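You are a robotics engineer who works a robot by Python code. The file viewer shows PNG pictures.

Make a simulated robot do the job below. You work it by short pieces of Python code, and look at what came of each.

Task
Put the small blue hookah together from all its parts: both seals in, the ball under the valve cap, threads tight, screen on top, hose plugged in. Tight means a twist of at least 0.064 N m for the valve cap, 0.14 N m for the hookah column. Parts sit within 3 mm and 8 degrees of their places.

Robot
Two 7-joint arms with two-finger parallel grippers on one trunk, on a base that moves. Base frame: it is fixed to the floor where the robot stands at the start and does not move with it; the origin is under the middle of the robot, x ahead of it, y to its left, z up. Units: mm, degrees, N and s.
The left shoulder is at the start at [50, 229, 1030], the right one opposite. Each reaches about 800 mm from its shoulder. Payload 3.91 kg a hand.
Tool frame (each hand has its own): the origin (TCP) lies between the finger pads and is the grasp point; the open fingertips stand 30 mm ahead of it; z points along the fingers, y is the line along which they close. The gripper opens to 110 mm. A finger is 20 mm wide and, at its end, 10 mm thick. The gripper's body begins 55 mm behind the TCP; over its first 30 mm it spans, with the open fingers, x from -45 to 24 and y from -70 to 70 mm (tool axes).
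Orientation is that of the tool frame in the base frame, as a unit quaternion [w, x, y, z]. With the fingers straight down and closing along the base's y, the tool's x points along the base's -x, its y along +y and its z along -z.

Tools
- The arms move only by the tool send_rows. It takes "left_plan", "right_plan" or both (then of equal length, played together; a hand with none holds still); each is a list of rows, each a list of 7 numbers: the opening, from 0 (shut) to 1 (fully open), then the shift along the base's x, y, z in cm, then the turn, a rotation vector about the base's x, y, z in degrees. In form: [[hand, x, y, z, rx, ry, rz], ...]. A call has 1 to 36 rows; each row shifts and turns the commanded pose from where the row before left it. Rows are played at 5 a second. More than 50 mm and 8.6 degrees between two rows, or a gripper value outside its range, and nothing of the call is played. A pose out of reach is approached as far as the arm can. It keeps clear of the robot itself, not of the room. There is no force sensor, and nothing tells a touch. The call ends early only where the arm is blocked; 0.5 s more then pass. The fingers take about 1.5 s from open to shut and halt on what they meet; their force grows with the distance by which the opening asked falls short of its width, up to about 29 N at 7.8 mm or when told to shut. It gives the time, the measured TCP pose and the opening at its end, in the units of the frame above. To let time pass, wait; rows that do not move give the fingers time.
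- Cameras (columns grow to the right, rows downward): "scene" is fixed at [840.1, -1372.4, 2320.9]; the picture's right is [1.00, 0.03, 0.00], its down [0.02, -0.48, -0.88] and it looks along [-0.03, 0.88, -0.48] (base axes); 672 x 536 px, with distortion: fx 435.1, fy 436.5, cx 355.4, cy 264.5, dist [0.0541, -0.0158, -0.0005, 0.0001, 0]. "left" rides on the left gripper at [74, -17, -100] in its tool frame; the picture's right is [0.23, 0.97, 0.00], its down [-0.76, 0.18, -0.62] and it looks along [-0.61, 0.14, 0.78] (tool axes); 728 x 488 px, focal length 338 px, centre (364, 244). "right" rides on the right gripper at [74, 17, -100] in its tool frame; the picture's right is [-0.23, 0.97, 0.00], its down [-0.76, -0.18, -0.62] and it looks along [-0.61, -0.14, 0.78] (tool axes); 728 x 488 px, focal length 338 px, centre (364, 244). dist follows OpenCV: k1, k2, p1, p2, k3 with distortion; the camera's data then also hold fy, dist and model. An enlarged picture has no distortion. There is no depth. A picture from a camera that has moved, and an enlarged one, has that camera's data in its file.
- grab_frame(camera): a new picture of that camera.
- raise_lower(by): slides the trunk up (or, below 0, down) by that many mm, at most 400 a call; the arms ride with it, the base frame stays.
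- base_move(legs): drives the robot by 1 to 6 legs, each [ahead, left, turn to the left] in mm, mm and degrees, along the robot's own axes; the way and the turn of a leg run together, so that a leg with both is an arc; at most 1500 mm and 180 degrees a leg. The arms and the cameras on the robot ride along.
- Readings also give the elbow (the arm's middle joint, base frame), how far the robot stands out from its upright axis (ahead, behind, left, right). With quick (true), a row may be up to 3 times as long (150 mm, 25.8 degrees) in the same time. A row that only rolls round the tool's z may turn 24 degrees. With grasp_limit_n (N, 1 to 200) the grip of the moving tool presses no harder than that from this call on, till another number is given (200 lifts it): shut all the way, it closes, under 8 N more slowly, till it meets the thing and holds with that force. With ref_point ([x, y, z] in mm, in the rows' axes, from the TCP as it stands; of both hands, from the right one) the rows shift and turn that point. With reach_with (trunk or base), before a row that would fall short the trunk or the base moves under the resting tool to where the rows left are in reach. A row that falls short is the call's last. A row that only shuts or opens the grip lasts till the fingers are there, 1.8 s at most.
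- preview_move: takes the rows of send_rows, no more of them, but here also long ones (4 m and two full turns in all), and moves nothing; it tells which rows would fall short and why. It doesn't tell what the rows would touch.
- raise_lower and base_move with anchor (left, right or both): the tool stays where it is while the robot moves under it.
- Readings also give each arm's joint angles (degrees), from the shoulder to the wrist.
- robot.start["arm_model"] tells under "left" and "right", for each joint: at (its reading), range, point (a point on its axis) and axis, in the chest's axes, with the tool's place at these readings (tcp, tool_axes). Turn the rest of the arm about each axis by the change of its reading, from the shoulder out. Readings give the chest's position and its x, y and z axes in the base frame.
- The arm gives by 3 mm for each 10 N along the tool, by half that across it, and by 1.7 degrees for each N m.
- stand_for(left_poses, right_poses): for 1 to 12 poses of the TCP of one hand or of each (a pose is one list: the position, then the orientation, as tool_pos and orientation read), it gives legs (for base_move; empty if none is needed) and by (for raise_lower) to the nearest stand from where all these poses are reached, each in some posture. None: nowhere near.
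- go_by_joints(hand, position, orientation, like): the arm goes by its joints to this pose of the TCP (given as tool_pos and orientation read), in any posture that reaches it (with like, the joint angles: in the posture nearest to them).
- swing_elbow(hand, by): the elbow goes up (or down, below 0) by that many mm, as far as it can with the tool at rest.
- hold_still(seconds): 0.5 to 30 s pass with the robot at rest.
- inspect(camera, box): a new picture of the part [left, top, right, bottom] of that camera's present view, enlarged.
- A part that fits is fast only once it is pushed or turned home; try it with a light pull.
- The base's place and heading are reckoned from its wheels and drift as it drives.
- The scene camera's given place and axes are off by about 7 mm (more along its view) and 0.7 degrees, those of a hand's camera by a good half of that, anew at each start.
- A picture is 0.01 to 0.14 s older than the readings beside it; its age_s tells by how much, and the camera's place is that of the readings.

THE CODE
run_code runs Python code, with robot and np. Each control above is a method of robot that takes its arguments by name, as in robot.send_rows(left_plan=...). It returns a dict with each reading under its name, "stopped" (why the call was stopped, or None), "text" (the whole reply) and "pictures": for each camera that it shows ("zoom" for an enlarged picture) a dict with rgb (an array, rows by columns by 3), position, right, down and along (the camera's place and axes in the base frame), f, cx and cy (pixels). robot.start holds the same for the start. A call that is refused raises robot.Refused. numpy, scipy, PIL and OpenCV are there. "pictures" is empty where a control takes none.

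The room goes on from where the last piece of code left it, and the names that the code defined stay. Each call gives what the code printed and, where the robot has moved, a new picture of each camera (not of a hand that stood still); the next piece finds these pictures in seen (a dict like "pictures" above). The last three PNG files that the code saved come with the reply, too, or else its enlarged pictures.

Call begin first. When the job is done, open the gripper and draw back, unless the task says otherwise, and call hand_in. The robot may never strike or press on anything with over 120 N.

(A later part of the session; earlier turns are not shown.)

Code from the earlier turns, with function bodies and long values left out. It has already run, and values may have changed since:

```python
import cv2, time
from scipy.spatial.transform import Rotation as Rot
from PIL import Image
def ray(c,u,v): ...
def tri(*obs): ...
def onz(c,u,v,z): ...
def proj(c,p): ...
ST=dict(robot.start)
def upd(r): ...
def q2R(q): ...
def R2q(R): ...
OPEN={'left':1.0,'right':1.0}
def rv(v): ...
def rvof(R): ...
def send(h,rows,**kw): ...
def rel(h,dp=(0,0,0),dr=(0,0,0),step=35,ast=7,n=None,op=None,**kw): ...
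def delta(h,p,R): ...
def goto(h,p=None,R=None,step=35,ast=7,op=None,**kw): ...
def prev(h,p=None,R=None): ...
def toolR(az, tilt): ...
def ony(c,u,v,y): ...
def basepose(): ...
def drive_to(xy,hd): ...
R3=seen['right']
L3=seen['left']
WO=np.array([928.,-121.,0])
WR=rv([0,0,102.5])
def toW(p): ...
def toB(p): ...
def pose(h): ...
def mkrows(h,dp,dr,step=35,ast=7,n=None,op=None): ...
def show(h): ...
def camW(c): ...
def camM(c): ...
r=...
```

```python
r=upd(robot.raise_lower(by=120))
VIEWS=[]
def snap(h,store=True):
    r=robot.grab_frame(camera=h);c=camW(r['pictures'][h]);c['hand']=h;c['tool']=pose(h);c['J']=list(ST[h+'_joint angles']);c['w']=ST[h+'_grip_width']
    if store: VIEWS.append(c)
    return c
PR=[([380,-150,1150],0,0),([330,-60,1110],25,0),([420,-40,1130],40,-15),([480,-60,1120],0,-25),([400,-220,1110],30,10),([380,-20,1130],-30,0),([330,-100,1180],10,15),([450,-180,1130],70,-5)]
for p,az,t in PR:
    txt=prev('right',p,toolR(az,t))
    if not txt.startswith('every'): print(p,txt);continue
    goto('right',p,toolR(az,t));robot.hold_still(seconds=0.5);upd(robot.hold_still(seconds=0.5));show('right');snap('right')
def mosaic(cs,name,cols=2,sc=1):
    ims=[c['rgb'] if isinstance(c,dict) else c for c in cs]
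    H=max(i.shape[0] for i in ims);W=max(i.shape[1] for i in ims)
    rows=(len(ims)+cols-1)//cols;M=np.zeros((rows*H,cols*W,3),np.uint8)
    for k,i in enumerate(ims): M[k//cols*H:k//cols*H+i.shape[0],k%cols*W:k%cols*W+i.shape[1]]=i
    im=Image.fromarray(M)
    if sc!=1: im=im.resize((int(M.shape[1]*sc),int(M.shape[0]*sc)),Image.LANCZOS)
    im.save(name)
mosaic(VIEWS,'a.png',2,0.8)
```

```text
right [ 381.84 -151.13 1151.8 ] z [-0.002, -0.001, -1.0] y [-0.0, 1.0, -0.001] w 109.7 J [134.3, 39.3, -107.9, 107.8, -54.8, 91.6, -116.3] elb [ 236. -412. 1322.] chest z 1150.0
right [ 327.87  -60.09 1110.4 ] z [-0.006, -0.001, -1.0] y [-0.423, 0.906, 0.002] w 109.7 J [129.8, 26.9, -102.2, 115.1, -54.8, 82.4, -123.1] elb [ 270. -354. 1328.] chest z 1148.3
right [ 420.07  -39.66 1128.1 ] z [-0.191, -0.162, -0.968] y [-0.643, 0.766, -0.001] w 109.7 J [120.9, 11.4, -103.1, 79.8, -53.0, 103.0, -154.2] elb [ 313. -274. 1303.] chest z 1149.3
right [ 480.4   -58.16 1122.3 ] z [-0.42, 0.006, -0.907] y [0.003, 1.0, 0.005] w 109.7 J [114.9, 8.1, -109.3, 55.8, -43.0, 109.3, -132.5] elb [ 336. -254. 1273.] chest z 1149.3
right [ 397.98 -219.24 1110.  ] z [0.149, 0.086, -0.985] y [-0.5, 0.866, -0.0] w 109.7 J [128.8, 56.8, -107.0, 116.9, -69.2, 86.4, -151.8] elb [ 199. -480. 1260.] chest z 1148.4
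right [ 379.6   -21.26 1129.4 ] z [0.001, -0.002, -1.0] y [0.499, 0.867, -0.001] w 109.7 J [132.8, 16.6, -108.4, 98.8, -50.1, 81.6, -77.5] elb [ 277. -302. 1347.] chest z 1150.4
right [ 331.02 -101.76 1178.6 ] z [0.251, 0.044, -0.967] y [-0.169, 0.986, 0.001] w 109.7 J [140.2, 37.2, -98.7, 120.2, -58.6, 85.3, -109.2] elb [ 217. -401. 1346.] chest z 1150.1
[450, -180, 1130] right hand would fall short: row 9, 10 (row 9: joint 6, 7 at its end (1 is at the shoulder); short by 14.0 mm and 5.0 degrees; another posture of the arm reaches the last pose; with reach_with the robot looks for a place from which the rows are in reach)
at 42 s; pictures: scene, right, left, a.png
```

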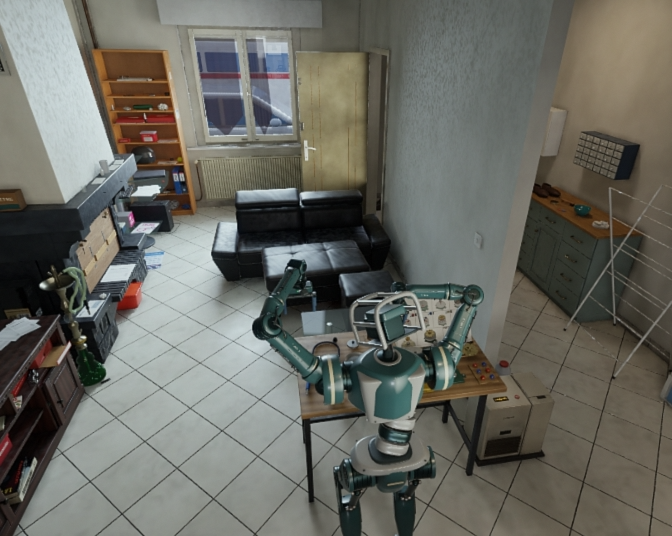

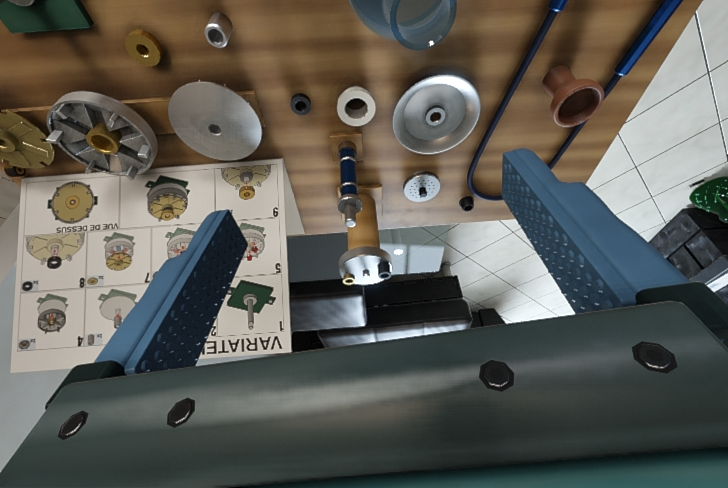

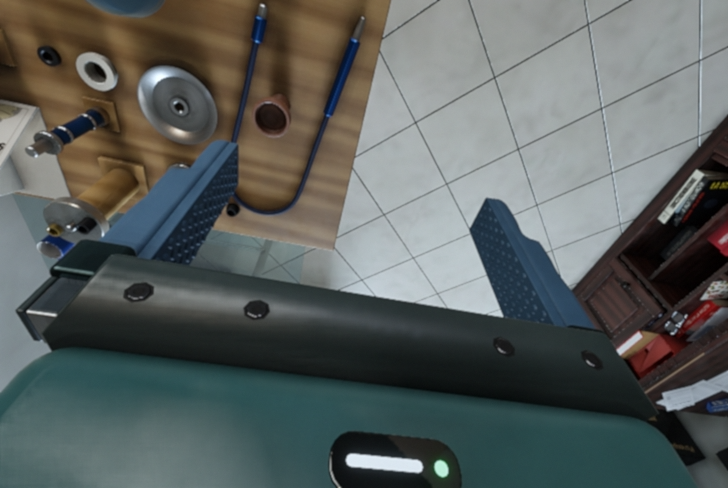

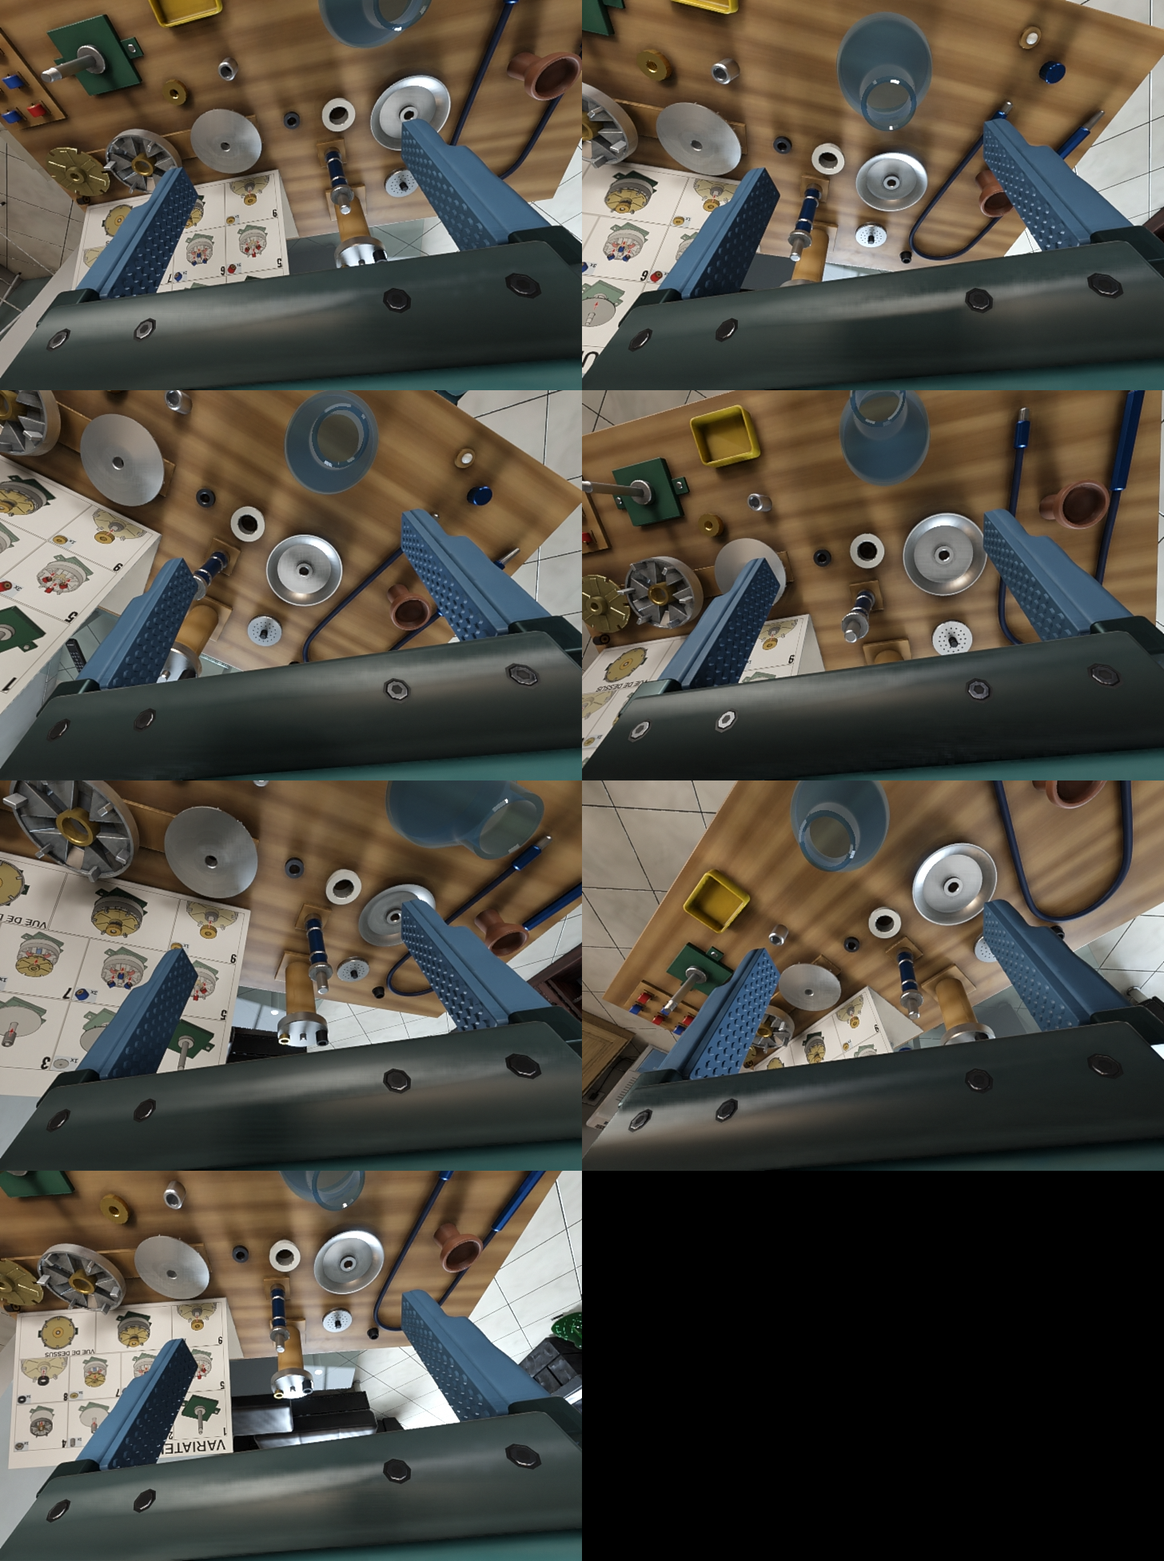

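```python
def zoom(h,box):
    r=robot.inspect(camera=h,box=[float(b) for b in box]);c=camW(r['pictures']['zoom']);c['hand']=h
    if h!='scene': c['tool']=pose(h)
    return c
z1=zoom('right',[280,170,490,310])
z2=zoom('right',[280,60,490,200])
z3=zoom('right',[0,70,330,380])
print(z1['rgb'].shape,z1['f'],z1['cx'],z1['cy'],z3['rgb'].shape,z3['f'],z3['cx'],z3['cy'])
```

```text
(488, 728, 3) 1171.5 291.2 257.9 (488, 728, 3) 532.0 573.0 273.9
at 42 s; pictures: 065_zoom.png, 066_zoom.png, 067_zoom.png
```

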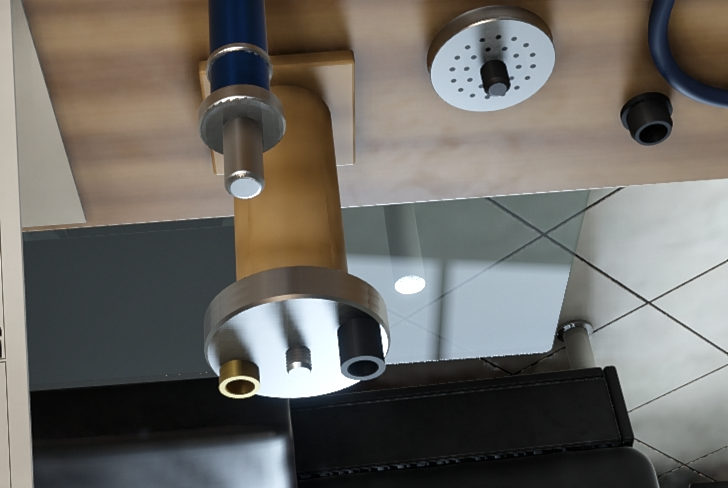

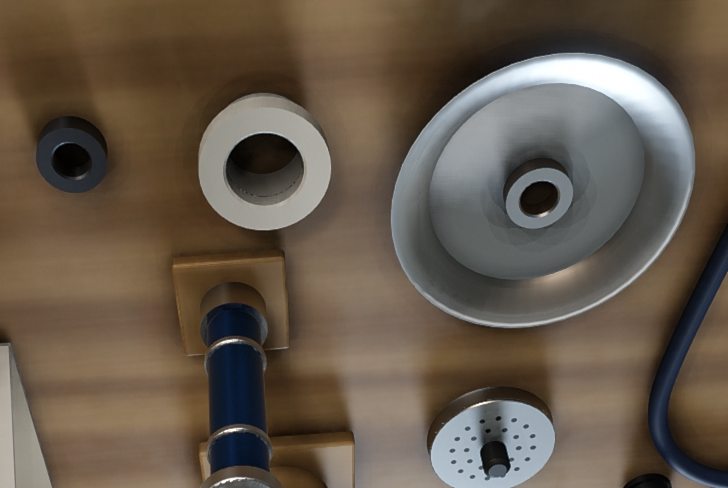

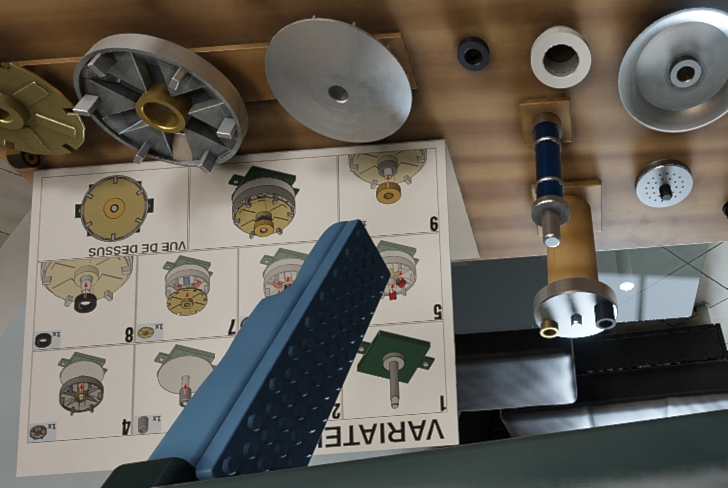

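```python
goto('right',[400,-380,1150],toolR(-15,5));upd(robot.hold_still(seconds=0.5));show('right');c=snap('right')
p=proj(c,[700,-560,805]);print(p)
z1=zoom('right',[p[0]-110,p[1]-70,p[0]+110,p[1]+70])
```

```text
right [ 402.69 -378.63 1150.  ] z [0.087, -0.027, -0.996] y [0.251, 0.968, -0.004] w 109.7 J [138.0, 69.2, -113.1, 102.8, -73.2, 104.8, -133.1] elb [ 140. -516. 1241.] chest z 1149.9
[348.83 250.26]
at 45 s; pictures: scene, right, 071_zoom.png
```

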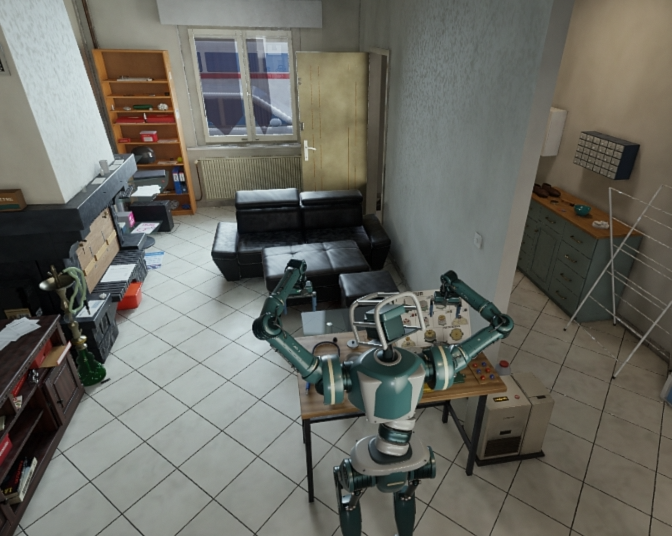

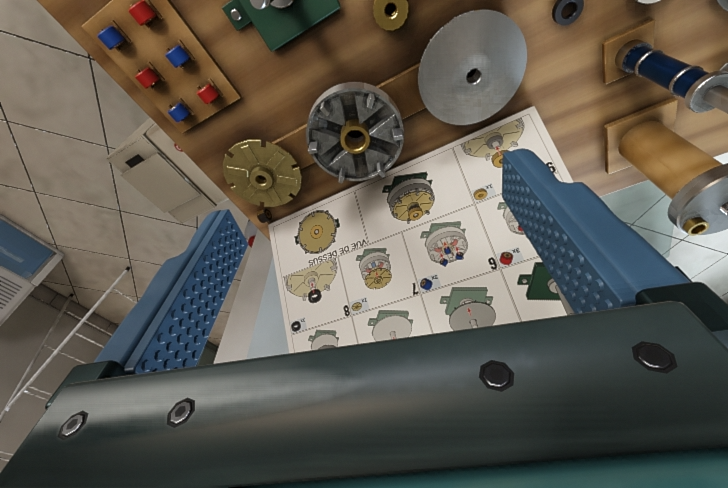

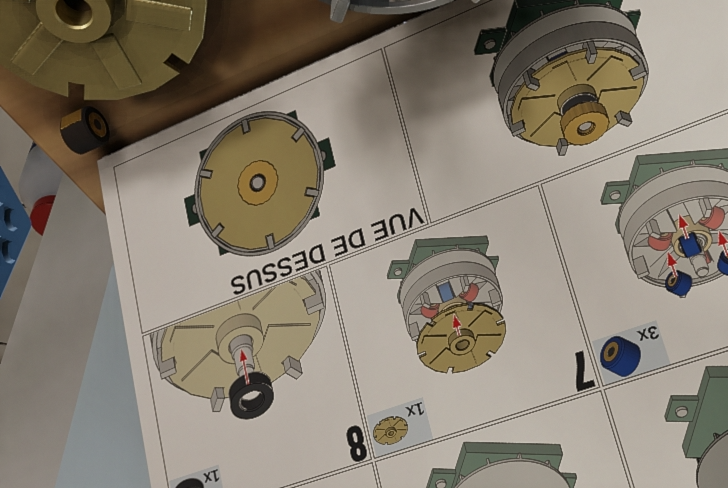

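```python
n0=len(VIEWS)
PL=[([380,150,1150],0,0),([330,60,1110],-25,0),([420,40,1130],-40,-15),([480,60,1120],0,-25),([400,220,1110],-30,10),([380,20,1130],30,0),([330,0,1180],-20,15),([380,-60,1130],-35,5),([330,180,1090],0,-15)]
for p,az,t in PL:
    txt=prev('left',p,toolR(az,t))
    if not txt.startswith('every'): print(p,txt);continue
    goto('left',p,toolR(az,t));upd(robot.hold_still(seconds=0.8));show('left');snap('left')
mosaic(VIEWS[n0:],'a.png',2,0.8)
```

```text
left [ 376.8   148.16 1150.5 ] z [0.003, -0.0, -1.0] y [-0.003, 1.0, -0.0] w 110.1 J [-38.7, 142.5, 63.5, 108.7, 129.3, -86.5, 60.4] elb [ 213.  404. 1346.] chest z 1150.5
[330, 60, 1110] left hand would fall short: row 3, 4 (row 3: joint 2 at its end (1 is at the shoulder); short by 7.0 mm and 2.0 degrees; another posture of the arm reaches the last pose; with reach_with the robot looks for a place from which the rows are in reach)
[420, 40, 1130] left hand would fall short: row 3, 4, 5, 6, 7 (row 3: joint 2 at its end (1 is at the shoulder); short by 17.0 mm and 6.0 degrees; another posture of the arm reaches the last pose; with reach_with the robot looks for a place from which the rows are in reach)
[480, 60, 1120] left hand would fall short: row 2, 3, 4 (row 2: joint 2 at its end (1 is at the shoulder); short by 29.0 mm and 5.0 degrees; another posture of the arm reaches the last pose; with reach_with the robot looks for a place from which the rows are in reach)
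left [ 401.05  221.04 1109.5 ] z [0.146, -0.086, -0.985] y [0.503, 0.864, -0.001] w 110.1 J [-43.2, 124.8, 62.6, 116.1, 113.9, -81.7, 24.7] elb [ 184.  470. 1283.] chest z 1150.4
[380, 20, 1130] left hand would fall short: row 6, 7, 8, 9 (row 6: joint 2 at its end (1 is at the shoulder); short by 6.0 mm and 2.0 degrees; another posture of the arm reaches the last pose; with reach_with the robot looks for a place from which the rows are in reach)
[330, 0, 1180] left hand would fall short: row 5, 6, 7 (row 5: joint 2 at its end (1 is at the shoulder); short by 4.0 mm and 0.0 degrees; another posture of the arm reaches the last pose; with reach_with the robot looks for a place from which the rows are in reach)
[380, -60, 1130] left hand would fall short: row 5, 6, 7, 8, 9 (row 5: joint 2 at its end (1 is at the shoulder); short by 14.0 mm and 1.0 degrees; another posture of the arm reaches the last pose; with reach_with the robot looks for a place from which the rows are in reach)
left [ 329.67  180.42 1093.2 ] z [-0.251, -0.001, -0.968] y [-0.0, 1.0, -0.001] w 110.1 J [-43.3, 136.1, 59.0, 116.1, 133.5, -88.3, 59.2] elb [ 215.  430. 1315.] chest z 1150.0
at 52 s; pictures: scene, left, a.png
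```

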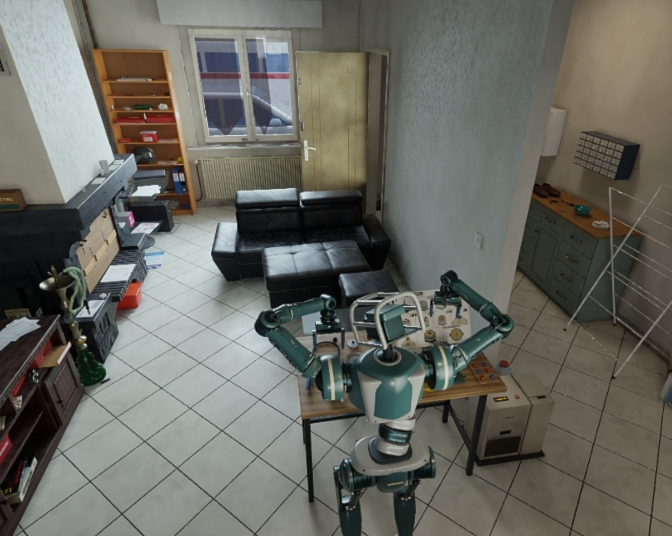

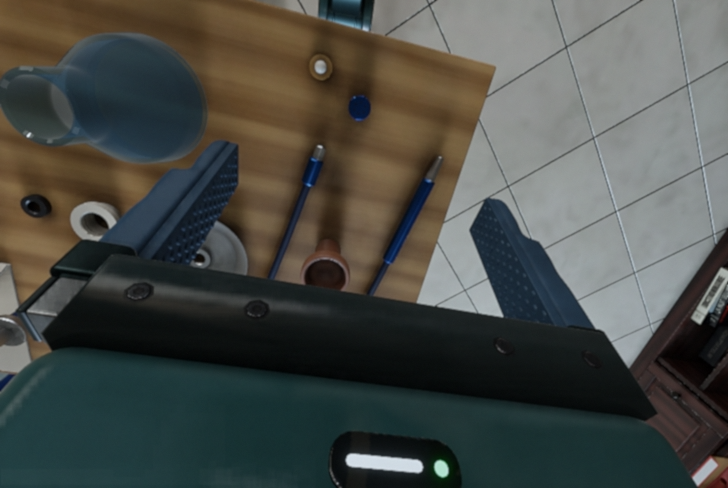

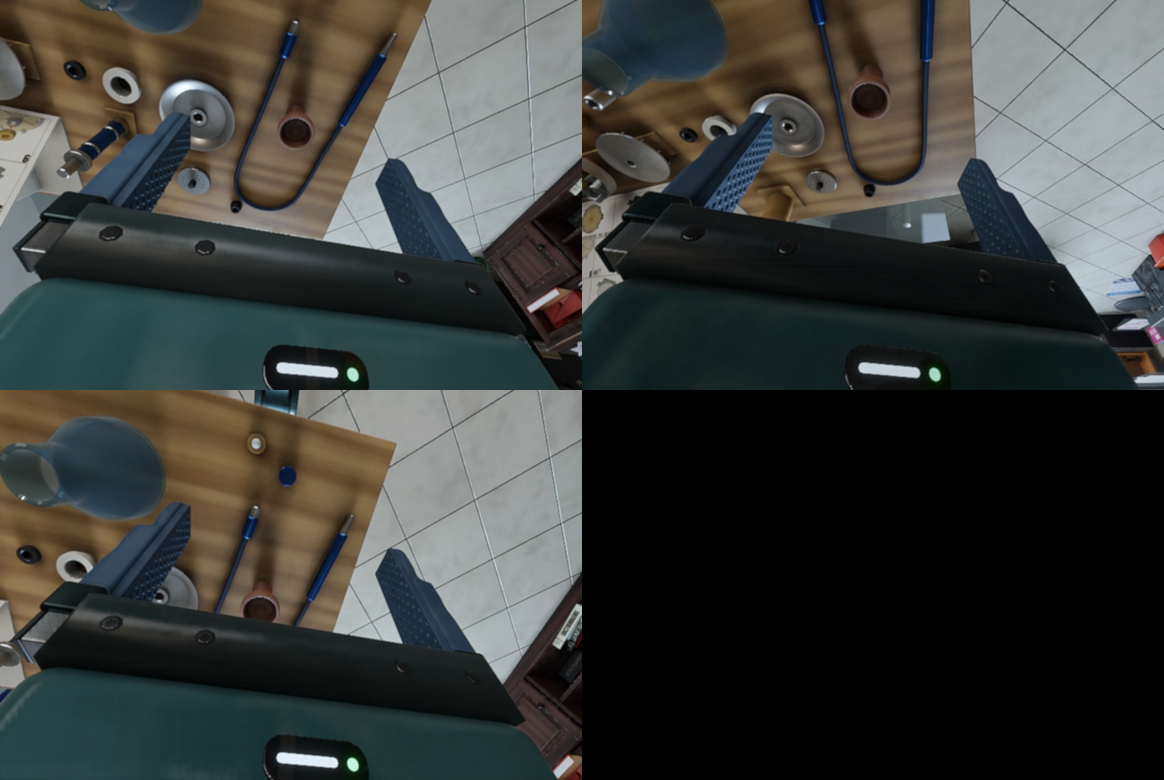

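```python
from scipy.optimize import least_squares
AM=robot.start['arm_model']
def fk(h,J,full=False):
    m=AM[h];R=np.eye(3);t=np.zeros(3);pts=[]
    for i in range(7):
        a=np.array(m['axis'][i],float);a/=np.linalg.norm(a);p=np.array(m['point'][i],float)
        pts.append(R@p+t)
        Ri=Rot.from_rotvec(a*np.radians(J[i]-m['at'][i])).as_matrix()
        t=R@(p-Ri@p)+t;R=R@Ri
    P=R@np.array(m['tcp'])+t;TR=R@np.array(m['tool_axes']).T
    return (P,TR,pts) if full else (P,TR)
def chest(): return toW(ST['chest position']),WR.T@np.array(ST['chest axes']).T
def fkW(h,J,cz=None,full=False):
    c,CR=chest()
    if cz is not None: c=np.array([c[0],c[1],cz])
    P,R,pts=fk(h,J,True)
    return (CR@P+c,CR@R,[CR@q+c for q in pts]) if full else (CR@P+c,CR@R)
for h in('left','right'):
    P,R=fkW(h,ST[h+'_joint angles']);p,Rr=pose(h);print(h,P-p,rvof(R@Rr.T))
def ik(h,p,R,cz=None,n=25,seed=0,J0=None):
    rg=np.array(AM[h]['range']);mid=rg.mean(1);half=(rg[:,1]-rg[:,0])/2
    rs=np.random.RandomState(seed);out=[]
    def f(J,w):
        P,TR=fkW(h,J,cz);return np.r_[P-p,3*rvof(TR@R.T),w*((J-mid)/half)**3]
    for k in range(n):
        j=np.clip(J0,rg[:,0]+1,rg[:,1]-1) if (J0 is not None and k==0) else mid+half*rs.uniform(-.8,.8,7)
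        s=least_squares(f,j,bounds=(rg[:,0],rg[:,1]),args=(1.0,),max_nfev=60)
        if np.linalg.norm(s.fun[:6])<1.0 and not any(np.abs(s.x-o[1]).max()<15 for o in out):
            out.append((float(np.min(half-np.abs(s.x-mid))),s.x,fkW(h,s.x,cz,True)[2][3]))
    out.sort(key=lambda o:-o[0]);return out
t0=time.time()
for o in ik('left',np.array([380,150,1150.]),toolR(0,0)): print(round(o[0]),o[1].round(),o[2].round())
print(time.time()-t0)
```

```text
left [ 0.07 -1.43 -0.53] [ 0.12  0.12 -0.06]
right [-0.38 -0.3  -0.45] [-0.02  0.   -0.  ]
19 [ 127.   41.  -99.  108.  -59.   96. -114.] [ 245.  415. 1298.]
18 [126.  41. -98. 108. 121. -97.  67.] [ 248.  416. 1292.]
5 [-40. 142.  65. 108. 128. -88.  61.] [ 219.  404. 1339.]
5 [ -39.  142.   64.  108.  -51.   87. -120.] [ 216.  402. 1343.]
4.895458221435547
at 52 s; pictures: none, as the robot has not moved
```

```python
goto('left',[380,380,1200],toolR(0,0));show('left')
def gbj(h,p,R,like=None):
    kw={} if like is None else dict(like=[float(x) for x in like])
    return upd(robot.go_by_joints(hand=h,position=[float(x) for x in toB(p)],orientation=R2q(WR@R),**kw))
sol=ik('left',np.array([380,380,1200.]),toolR(0,0),n=1,J0=[130,60,-100,100,121,-97,67]);print(sol)
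try:
    r=gbj('left',[380,380,1200],toolR(0,0),sol[0][1]);print(r['text'])
except robot.Refused as e: print(e)
show('left')
```

```text
left [ 378.86  380.62 1195.3 ] z [-0.007, -0.001, -1.0] y [-0.002, 1.0, -0.001] w 110.1 J [-21.7, 118.0, 46.0, 96.3, 119.5, -106.9, 26.8] elb [ 123.  492. 1292.] chest z 1150.6
[(1.4210854715202004e-14, array([ 141.12,   66.51, -109.86,   96.12,  113.22, -115.  ,   31.15]), array([ 140.69,  503.1 , 1256.05]))]
t: 60.2
left_tool_pos: [476.0, 166.7, 1199.5]
left_orientation: [-0.002, 0.779, -0.627, 0.001]
left_grip_width: 110.1
left_joint angles: [141.1, 66.5, -109.8, 96.1, 113.4, -114.9, 31.1]
left_elbow: [405.1, -90.4, 1257.3]
right_tool_pos: [1210.5, 354.0, 1150.3]
right_orientation: [0.034, -0.691, 0.722, 0.03]
right_grip_width: 109.7
right_joint angles: [138.2, 69.2, -113.4, 102.8, -73.2, 104.7, -132.6]
right_elbow: [1401.0, 127.8, 1240.8]
trunk travel left (down, up): [-370.0, 133.0]
robot x, y, heading: [927.9, -120.8, 102.5]
stands out: [446.0, 295.0, 571.0, 578.0]
chest position: [931.3, -122.5, 1150.7]
chest axes: [[-0.2185, 0.9758, 0.0002], [-0.9758, -0.2185, 0.0], [0.0001, -0.0002, 1.0]]
left [ 378.71  379.02 1199.5 ] z [0.001, -0.004, -1.0] y [0.003, 1.0, -0.004] w 110.1 J [141.1, 66.5, -109.8, 96.1, 113.4, -114.9, 31.1] elb [ 143.  504. 1257.] chest z 1150.7
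at 60 s; pictures: scene, left
```

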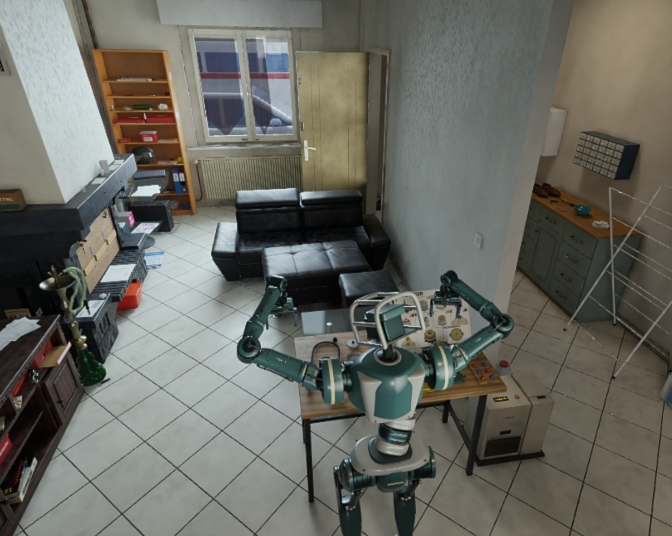

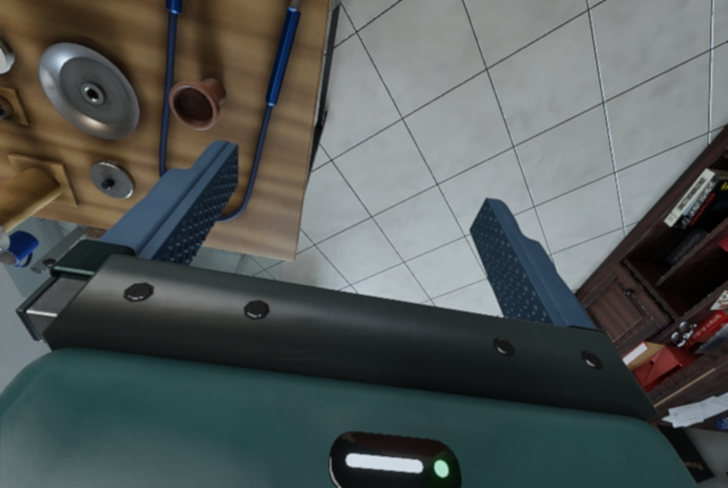

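```python
n0=len(VIEWS)
PL=[([330,60,1110],-25,0),([420,40,1130],-40,-15),([480,60,1120],0,-25),([380,20,1130],30,0),([330,0,1180],-20,15),([380,-60,1130],-35,5),([420,-80,1130],-10,-10),([400,100,1110],-70,0)]
for p,az,t in PL:
    txt=prev('left',p,toolR(az,t))
    if not txt.startswith('every'): print(p,txt);continue
    goto('left',p,toolR(az,t));upd(robot.hold_still(seconds=0.8));show('left');snap('left')
mosaic(VIEWS[n0:],'a.png',2,0.8)
```

```text
left [ 330.53   60.49 1109.9 ] z [-0.004, 0.004, -1.0] y [0.418, 0.909, 0.002] w 110.1 J [129.4, 27.6, -102.4, 114.9, 124.7, -83.0, 56.4] elb [ 270.  354. 1328.] chest z 1150.0
left [ 421.13   40.41 1129.8 ] z [-0.193, 0.163, -0.967] y [0.647, 0.763, -0.0] w 110.1 J [120.8, 12.1, -102.7, 80.4, 126.6, -103.2, 25.2] elb [ 315.  273. 1305.] chest z 1150.5
left [ 479.29   60.19 1120.8 ] z [-0.425, -0.001, -0.905] y [0.0, 1.0, -0.001] w 110.1 J [115.1, 8.2, -110.1, 55.8, 137.5, -109.4, 46.7] elb [ 334.  253. 1276.] chest z 1150.5
left [ 378.57   18.91 1130.1 ] z [-0.0, 0.003, -1.0] y [-0.502, 0.865, 0.003] w 110.1 J [137.3, 15.1, -113.5, 98.8, 134.5, -78.4, 99.1] elb [ 262.  290. 1367.] chest z 1150.3
left [ 332.59    0.94 1179.6 ] z [0.245, -0.087, -0.966] y [0.341, 0.94, 0.001] w 110.1 J [141.2, 19.8, -99.5, 110.1, 124.5, -77.7, 65.6] elb [ 235.  315. 1379.] chest z 1150.0
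left [ 377.   -59.3 1130. ] z [0.068, -0.049, -0.996] y [0.574, 0.819, -0.001] w 110.1 J [127.3, 6.4, -100.1, 91.5, 123.6, -81.6, 45.3] elb [ 296.  241. 1335.] chest z 1150.0
left [ 422.98  -81.07 1130.  ] z [-0.172, 0.029, -0.985] y [0.177, 0.984, -0.002] w 110.1 J [121.9, -5.7, -105.0, 63.2, 134.4, -95.5, 54.6] elb [ 312.  179. 1303.] chest z 1149.0
left [ 400.25  100.55 1109.4 ] z [0.002, 0.002, -1.0] y [0.937, 0.35, 0.002] w 110.1 J [121.3, 32.4, -99.9, 105.0, 117.0, -90.6, 0.8] elb [ 282.  376. 1286.] chest z 1149.4
at 80 s; pictures: scene, left, a.png
```

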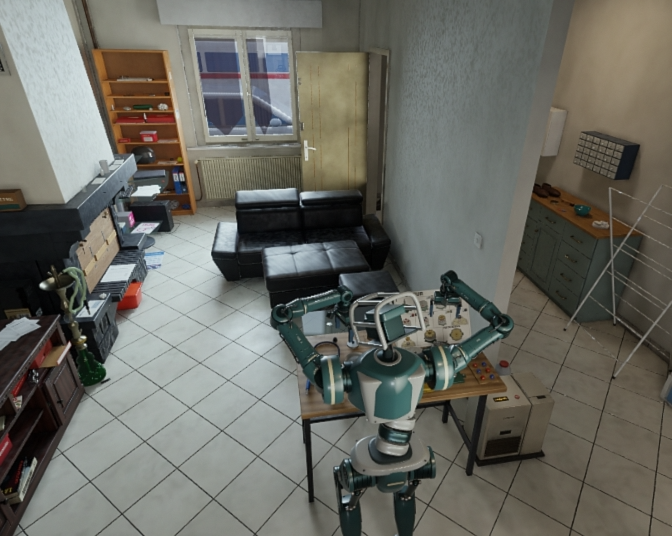

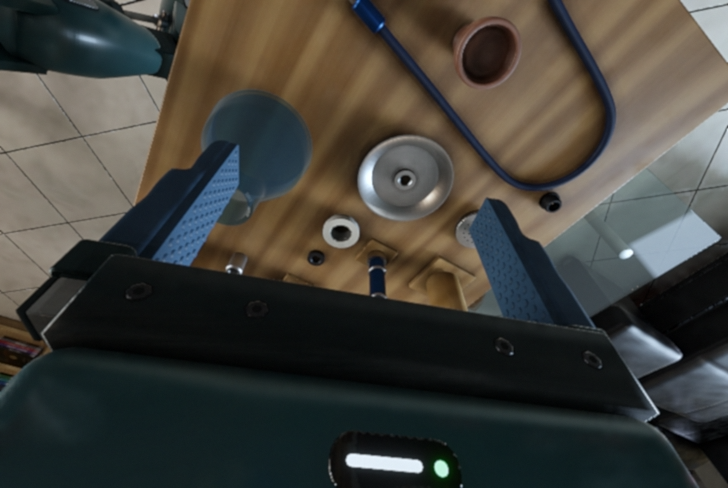

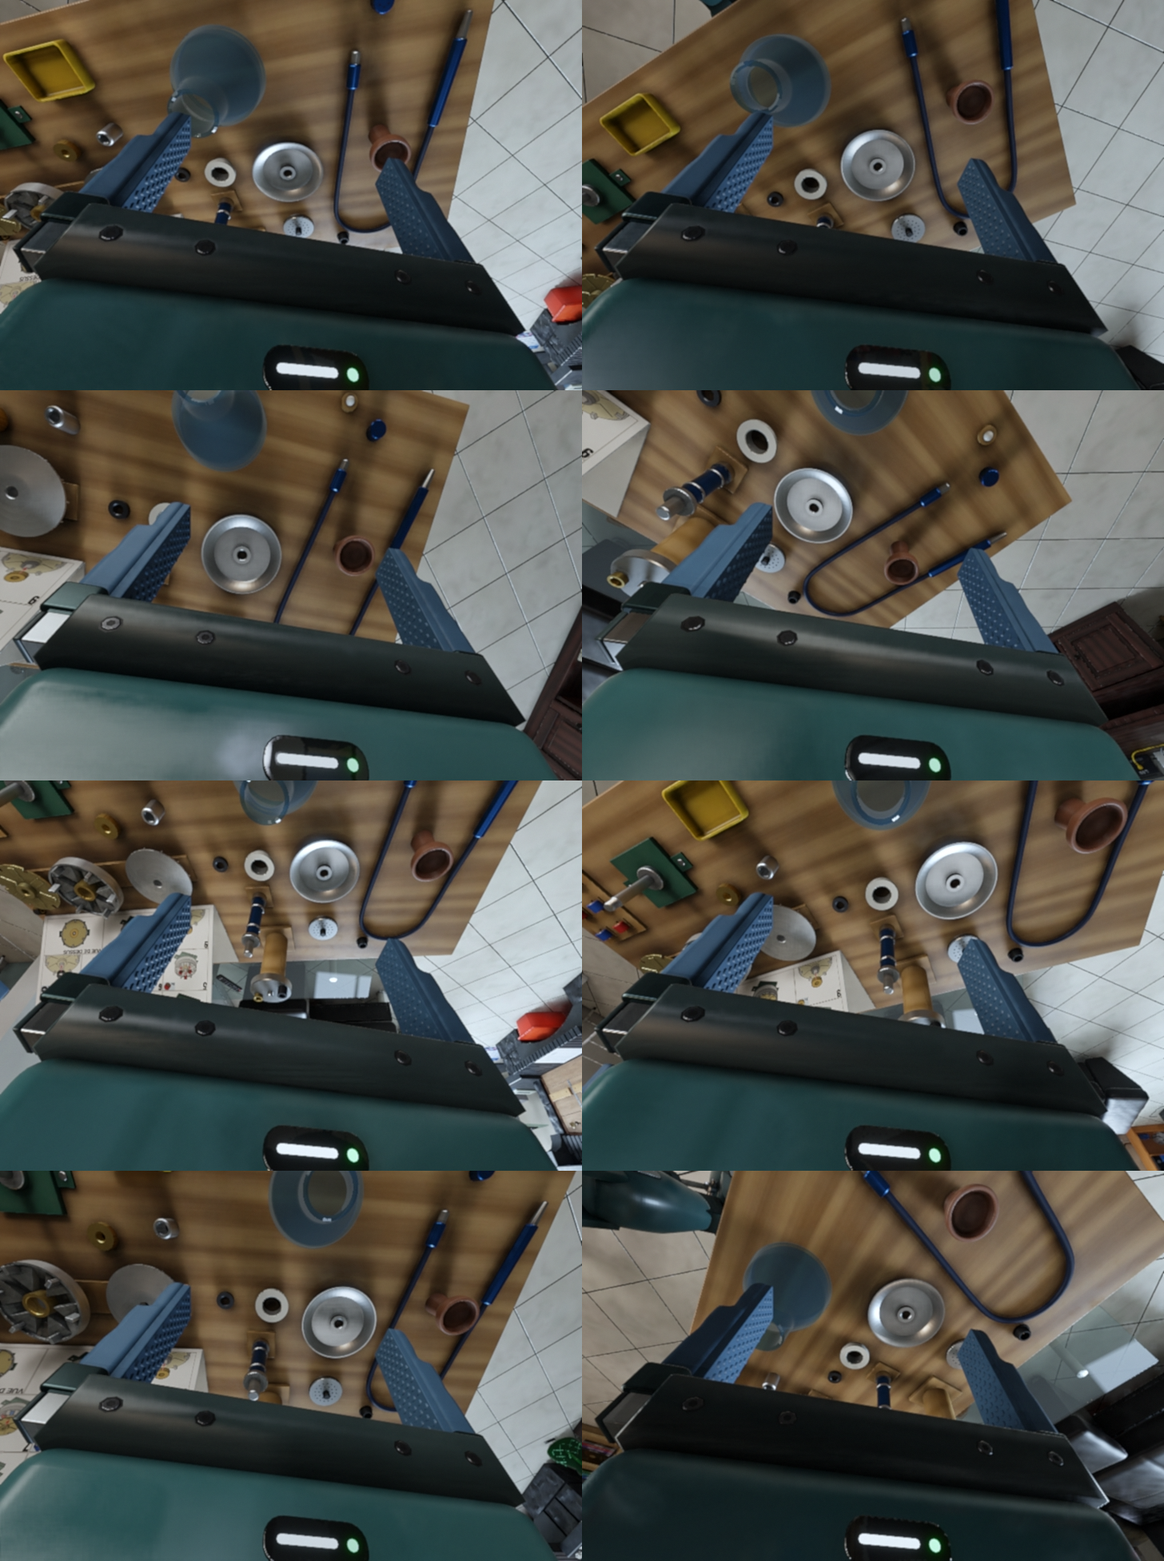

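```python
MASK={}
m=np.full((488,728),255,np.uint8)
cv2.fillPoly(m,[np.array([(0,488),(0,465),(60,370),(90,355),(150,255),(210,202),(235,202),(255,240),(205,365),(565,305),(495,195),(497,143),(535,143),(560,170),(590,178),(690,275),(728,285),(728,488)])],0);MASK['right']=m
m=np.full((488,728),255,np.uint8)
cv2.fillPoly(m,[np.array([(0,488),(0,380),(10,300),(45,260),(95,230),(160,165),(210,135),(245,135),(245,190),(200,260),(495,305),(463,230),(485,192),(510,195),(550,245),(610,330),(665,415),(728,470),(728,488)])],0);MASK['left']=m
sift=cv2.SIFT_create(contrastThreshold=0.015)
def feats(c):
    g=cv2.cvtColor(c['rgb'],cv2.COLOR_RGB2GRAY)
    k,d=sift.detectAndCompute(g,cv2.erode(MASK[c['hand']],np.ones((7,7))))
    d=np.sqrt(d/ (d.sum(1,keepdims=True)+1e-9))
    return np.array([q.pt for q in k]),d.astype(np.float32),np.array([q.size for q in k])
F=[feats(c) for c in VIEWS];print([len(f[0]) for f in F])
def rays(c,P):
    d=np.c_[(P[:,0]-c['cx'])/c['f'],(P[:,1]-c['cy'])/c['f'],np.ones(len(P))]@camM(c).T
    return d/np.linalg.norm(d,axis=1,keepdims=True)
bf=cv2.BFMatcher()
pairs=[]
for i in range(len(VIEWS)):
    for j in range(i+1,len(VIEWS)):
        ms=bf.knnMatch(F[i][1],F[j][1],k=2)
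        g=[(a.queryIdx,a.trainIdx) for a,b in ms if a.distance<0.75*b.distance]
        if not g: continue
        g=np.array(g);di=rays(VIEWS[i],F[i][0][g[:,0]]);dj=rays(VIEWS[j],F[j][0][g[:,1]])
        oi,oj=VIEWS[i]['position'],VIEWS[j]['position']
        for (a,b),u,v in zip(g,di,dj):
            s=np.linalg.lstsq(np.c_[u,-v],oj-oi,rcond=None)[0]
            p=oi+s[0]*u;q=oj+s[1]*v
            if s.min()>100 and np.linalg.norm(p-q)<0.03*s.mean() and -80<p[2]<1120 and F[i][2][a]<14: pairs.append((i,a,j,b))
print(len(pairs))
par={}
def find(x):
    while par.setdefault(x,x)!=x: x=par[x]
    return x
key=lambda i,a:(i,round(F[i][0][a][0],1),round(F[i][0][a][1],1))
for i,a,j,b in pairs: par[find(key(i,a))]=find(key(j,b))
tr={}
for x in list(par): tr.setdefault(find(x),[]).append(x)
TR=[t for t in tr.values() if len(t)>=3 and len(set(x[0] for x in t))==len(t)]
print(len(TR),sum(len(t) for t in TR))
```

```text
[805, 773, 734, 740, 1017, 649, 1152, 1103, 644, 673, 454, 660, 520, 421, 592, 1118, 733, 750, 634]
5023
434 2031
at 80 s; pictures: none, as the robot has not moved
```

```python
from scipy.sparse import lil_matrix
NOM={}
for h in('left','right'):
    ts=np.array([c['tool'][1].T@(c['position']-c['tool'][0]) for c in VIEWS if c['hand']==h])
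    Rs=Rot.from_matrix([c['tool'][1].T@camM(c) for c in VIEWS if c['hand']==h])
    print(h,ts.mean(0),ts.std(0),np.degrees((Rs*Rs.mean().inv()).as_rotvec()).std(0),Rs.mean().as_matrix().round(4).tolist())
    NOM[h]=(ts.mean(0),Rs.mean().as_matrix())
def nomtool(c):
    t,Rc=NOM[c['hand']];Ra=Rot.from_matrix(camM(c)).as_matrix()@Rc.T
    R=Rot.from_matrix([Ra,c['tool'][1]]).mean().as_matrix()
    return 0.5*(c['tool'][0]+c['position']-R@t),R
def BA(VIEWS,TR,freef=True,sp=0.6,sr=0.12):
    nv=len(VIEWS);NT=[nomtool(c) for c in VIEWS];hi=np.array([0 if c['hand']=='left' else 1 for c in VIEWS])
    ob=np.array([(k,x[0],x[1],x[2]) for k,t in enumerate(TR) for x in t]);pi=ob[:,0].astype(int);vi=ob[:,1].astype(int);uv=ob[:,2:]
    P0=np.array([tri(*[(VIEWS[x[0]],x[1],x[2]) for x in t])[0] for t in TR])
    TP=np.array([n[0] for n in NT]);TRm=np.array([n[1] for n in NT])
    nt=np.array([NOM['left'][0],NOM['right'][0]]);nR=np.array([NOM['left'][1],NOM['right'][1]])
    def f(x):
        he=x[:20].reshape(2,10);dv=x[20:20+6*nv].reshape(nv,6);P=x[20+6*nv:].reshape(-1,3)
        Rt=Rot.from_rotvec(np.radians(dv[:,3:])).as_matrix()@TRm;pt=TP+dv[:,:3]
        Rc=nR@Rot.from_rotvec(np.radians(he[:,3:6])).as_matrix();tc=nt+he[:,:3]
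        C=pt+np.einsum('nij,nj->ni',Rt,tc[hi]);M=Rt@Rc[hi]
        q=np.einsum('nji,nj->ni',M[vi],P[pi]-C[vi]);xy=q[:,:2]/q[:,2:];H=he[hi[vi]]
        xy=xy*(1+H[:,7:8]*0.01*(xy**2).sum(1,keepdims=True))
        e=xy*(337.9+H[:,6:7])+np.array([363.5,243.5])+H[:,8:10]-uv
        e=e/0.5;n=np.linalg.norm(e,axis=1,keepdims=True);e=e*np.sqrt(2*np.log1p(n**2/2))/np.maximum(n,1e-9)
        s=np.array([4,4,4,.5,.5,.5]+([3,3,2,2] if freef else [.001]*4))
        return np.r_[e.ravel(),(he/s).ravel(),(dv/np.array([sp]*3+[sr]*3)).ravel()]
    x0=np.r_[np.zeros(20+6*nv),P0.ravel()];no=len(ob)
    S=lil_matrix((2*no+20+6*nv,len(x0)),dtype=int)
    for k in range(no):
        for a in(0,1):
            S[2*k+a,10*hi[vi[k]]:10*hi[vi[k]]+10]=1;S[2*k+a,20+6*vi[k]:26+6*vi[k]]=1;S[2*k+a,20+6*nv+3*pi[k]:23+6*nv+3*pi[k]]=1
    for k in range(20+6*nv): S[2*no+k,k]=1
    from scipy.optimize._numdiff import approx_derivative,group_columns
    from scipy.sparse.linalg import spsolve
    import scipy.sparse as sps
    S=S.tocsr();gr=group_columns(S);x=x0;lam=1e-3;r=f(x)
    for it in range(60):
        J=approx_derivative(f,x,method='2-point',abs_step=1e-5,sparsity=(S,gr));A=(J.T@J).tocsc();g=J.T@r
        for k in range(8):
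            dx=-spsolve(A+lam*sps.diags(A.diagonal()+1e-6),g);r2=f(x+dx)
            if r2@r2<r@r: break
            lam*=5
        imp=r@r-r2@r2
        if imp>0: x=x+dx;r=r2;lam=max(lam/10,1e-9)
        if imp<0.01: break
    cov=np.sqrt(np.diag(spsolve(A+1e-9*sps.eye(A.shape[0]),np.eye(A.shape[0])[:,:20])[:20]))
    e=np.linalg.norm(r[:2*no].reshape(-1,2),axis=1)*0.5
    print('it',it,'cost',r@r,'med px',np.median(e));print(x[:20].reshape(2,10));print(cov.reshape(2,10))
    dv=x[20:20+6*nv].reshape(nv,6);print('view corr std',dv.std(0))
    return x[:20].reshape(2,10),dv,x[20+6*nv:].reshape(-1,3)
t0=time.time();he,dv,PTS=BA(VIEWS,TR,True);print(time.time()-t0)
he2,dv2,PTS2=BA(VIEWS,TR,False);print(dv2)
```

```text
left [ 73.18 -17.15 -98.98] [0.92 0.76 1.  ] [0.07 0.1  0.07] [[0.2274, -0.7618, -0.6066], [0.9738, 0.1771, 0.1426], [-0.0012, -0.6231, 0.7821]]
right [ 72.98  17.04 -99.02] [0.6  0.81 0.9 ] [0.08 0.12 0.1 ] [[-0.2277, -0.7614, -0.607], [0.9737, -0.1774, -0.1427], [0.001, -0.6235, 0.7818]]
it 9 cost 4881.525402055433 med px 0.41099698843652965
[[ 2.03  0.32 -5.91 -0.23 -0.26 -0.05 -1.25 -0.16  0.87  0.86]
 [-1.18 -0.43  9.51  0.3   0.25 -0.21 -0.08 -0.27  1.18  0.45]]
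[[0.68 0.65 1.27 0.1  0.08 0.08 0.65 0.08 0.32 0.5 ]
 [0.8  0.7  1.3  0.11 0.08 0.08 0.74 0.09 0.35 0.52]]
view corr std [0.31 0.36 0.35 0.05 0.06 0.05]
4.5769078731536865
it 7 cost 4461.6393977223415 med px 0.4071563053647517
[[ 2.54 -0.56 -6.3  -0.11 -0.33 -0.05 -0.    0.    0.    0.  ]
 [-1.1  -1.57  9.47  0.41  0.22 -0.22  0.   -0.    0.   -0.  ]]
[[0.59 0.58 0.99 0.08 0.08 0.08 0.   0.   0.   0.  ]
 [0.59 0.58 0.98 0.09 0.08 0.08 0.   0.   0.   0.  ]]
view corr std [0.31 0.36 0.4  0.05 0.05 0.04]
[[-0.33  0.21 -0.2   0.06  0.01  0.01]
 [-0.24  0.14  0.16 -0.01  0.   -0.01]
 [ 0.76  0.33  0.37  0.04 -0.06 -0.01]
 [-0.09 -0.23 -0.42 -0.01  0.06  0.03]
 [ 0.02  0.05 -0.62 -0.03  0.02 -0.07]
 [-0.04 -0.33  0.23  0.01 -0.   -0.  ]
 [-0.36  0.36  0.17  0.04 -0.08  0.05]
 [-0.11 -0.13 -0.19 -0.03  0.05  0.03]
 [ 0.26  0.6   0.12  0.07 -0.04 -0.03]
 [-0.05 -0.56  0.08  0.04 -0.03  0.01]
 [-0.42 -0.53 -0.15 -0.07  0.04 -0.03]
 [-0.02  0.44 -0.59 -0.03  0.01  0.06]
 [ 0.32  0.61  0.38 -0.09 -0.1   0.01]
 [-0.44 -0.24 -0.4   0.04  0.07 -0.02]
 [ 0.2  -0.6   0.15 -0.08 -0.01  0.01]
 [-0.19  0.09  0.28  0.04 -0.04  0.09]
 [ 0.59 -0.24  0.96 -0.01  0.03 -0.08]
 [ 0.1  -0.01  0.23 -0.03 -0.02  0.04]
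 [ 0.04  0.04 -0.58  0.06  0.04 -0.04]]
at 80 s; pictures: none, as the robot has not moved
```

```python
HE={}
def setHE(he):
    for k,h in enumerate(('left','right')):
        HE[h]=(NOM[h][0]+he[k,:3],NOM[h][1]@rv(he[k,3:6]))
setHE(he2)
def cal(c,dv=None,tool=None):
    # calibrated camera; pixel indices as in OpenCV
    p,R=nomtool(c) if tool is None else tool
    if dv is not None: p=p+dv[:3];R=rv(dv[3:])@R
    t,Rc=HE[c['hand']];M=R@Rc;d=dict(c);d['position']=p+R@t
    d['right'],d['down'],d['along']=M.T;d['cx']=c['cx']-0.5;d['cy']=c['cy']-0.5;d['T']=(p,R);d['raw']=c
    return d
def draw(im,c,pts,col=(0,255,0),closed=False,th=1):
    q=np.array([proj(c,p) for p in pts]);cv2.polylines(im,[np.round(q*16).astype(np.int32)],closed,col,th,cv2.LINE_AA,4)
ims=[]
for h,boxes in(('left',([190,125,290,215],[440,180,540,270])),('right',([180,190,280,280],[460,130,560,220]))):
    for b in boxes:
        c=cal(zoom(h,b));im=c['rgb'].copy();p,R=c['T']
        for s in(-1,1):
            draw(im,c,[p+R@np.array(q) for q in[(10,55*s,0),(10,55*s,30),(-10,55*s,30),(-10,55*s,0)]])
        ims.append(im)
mosaic(ims,'a.png')
```

```text
at 80 s; pictures: a.png
```

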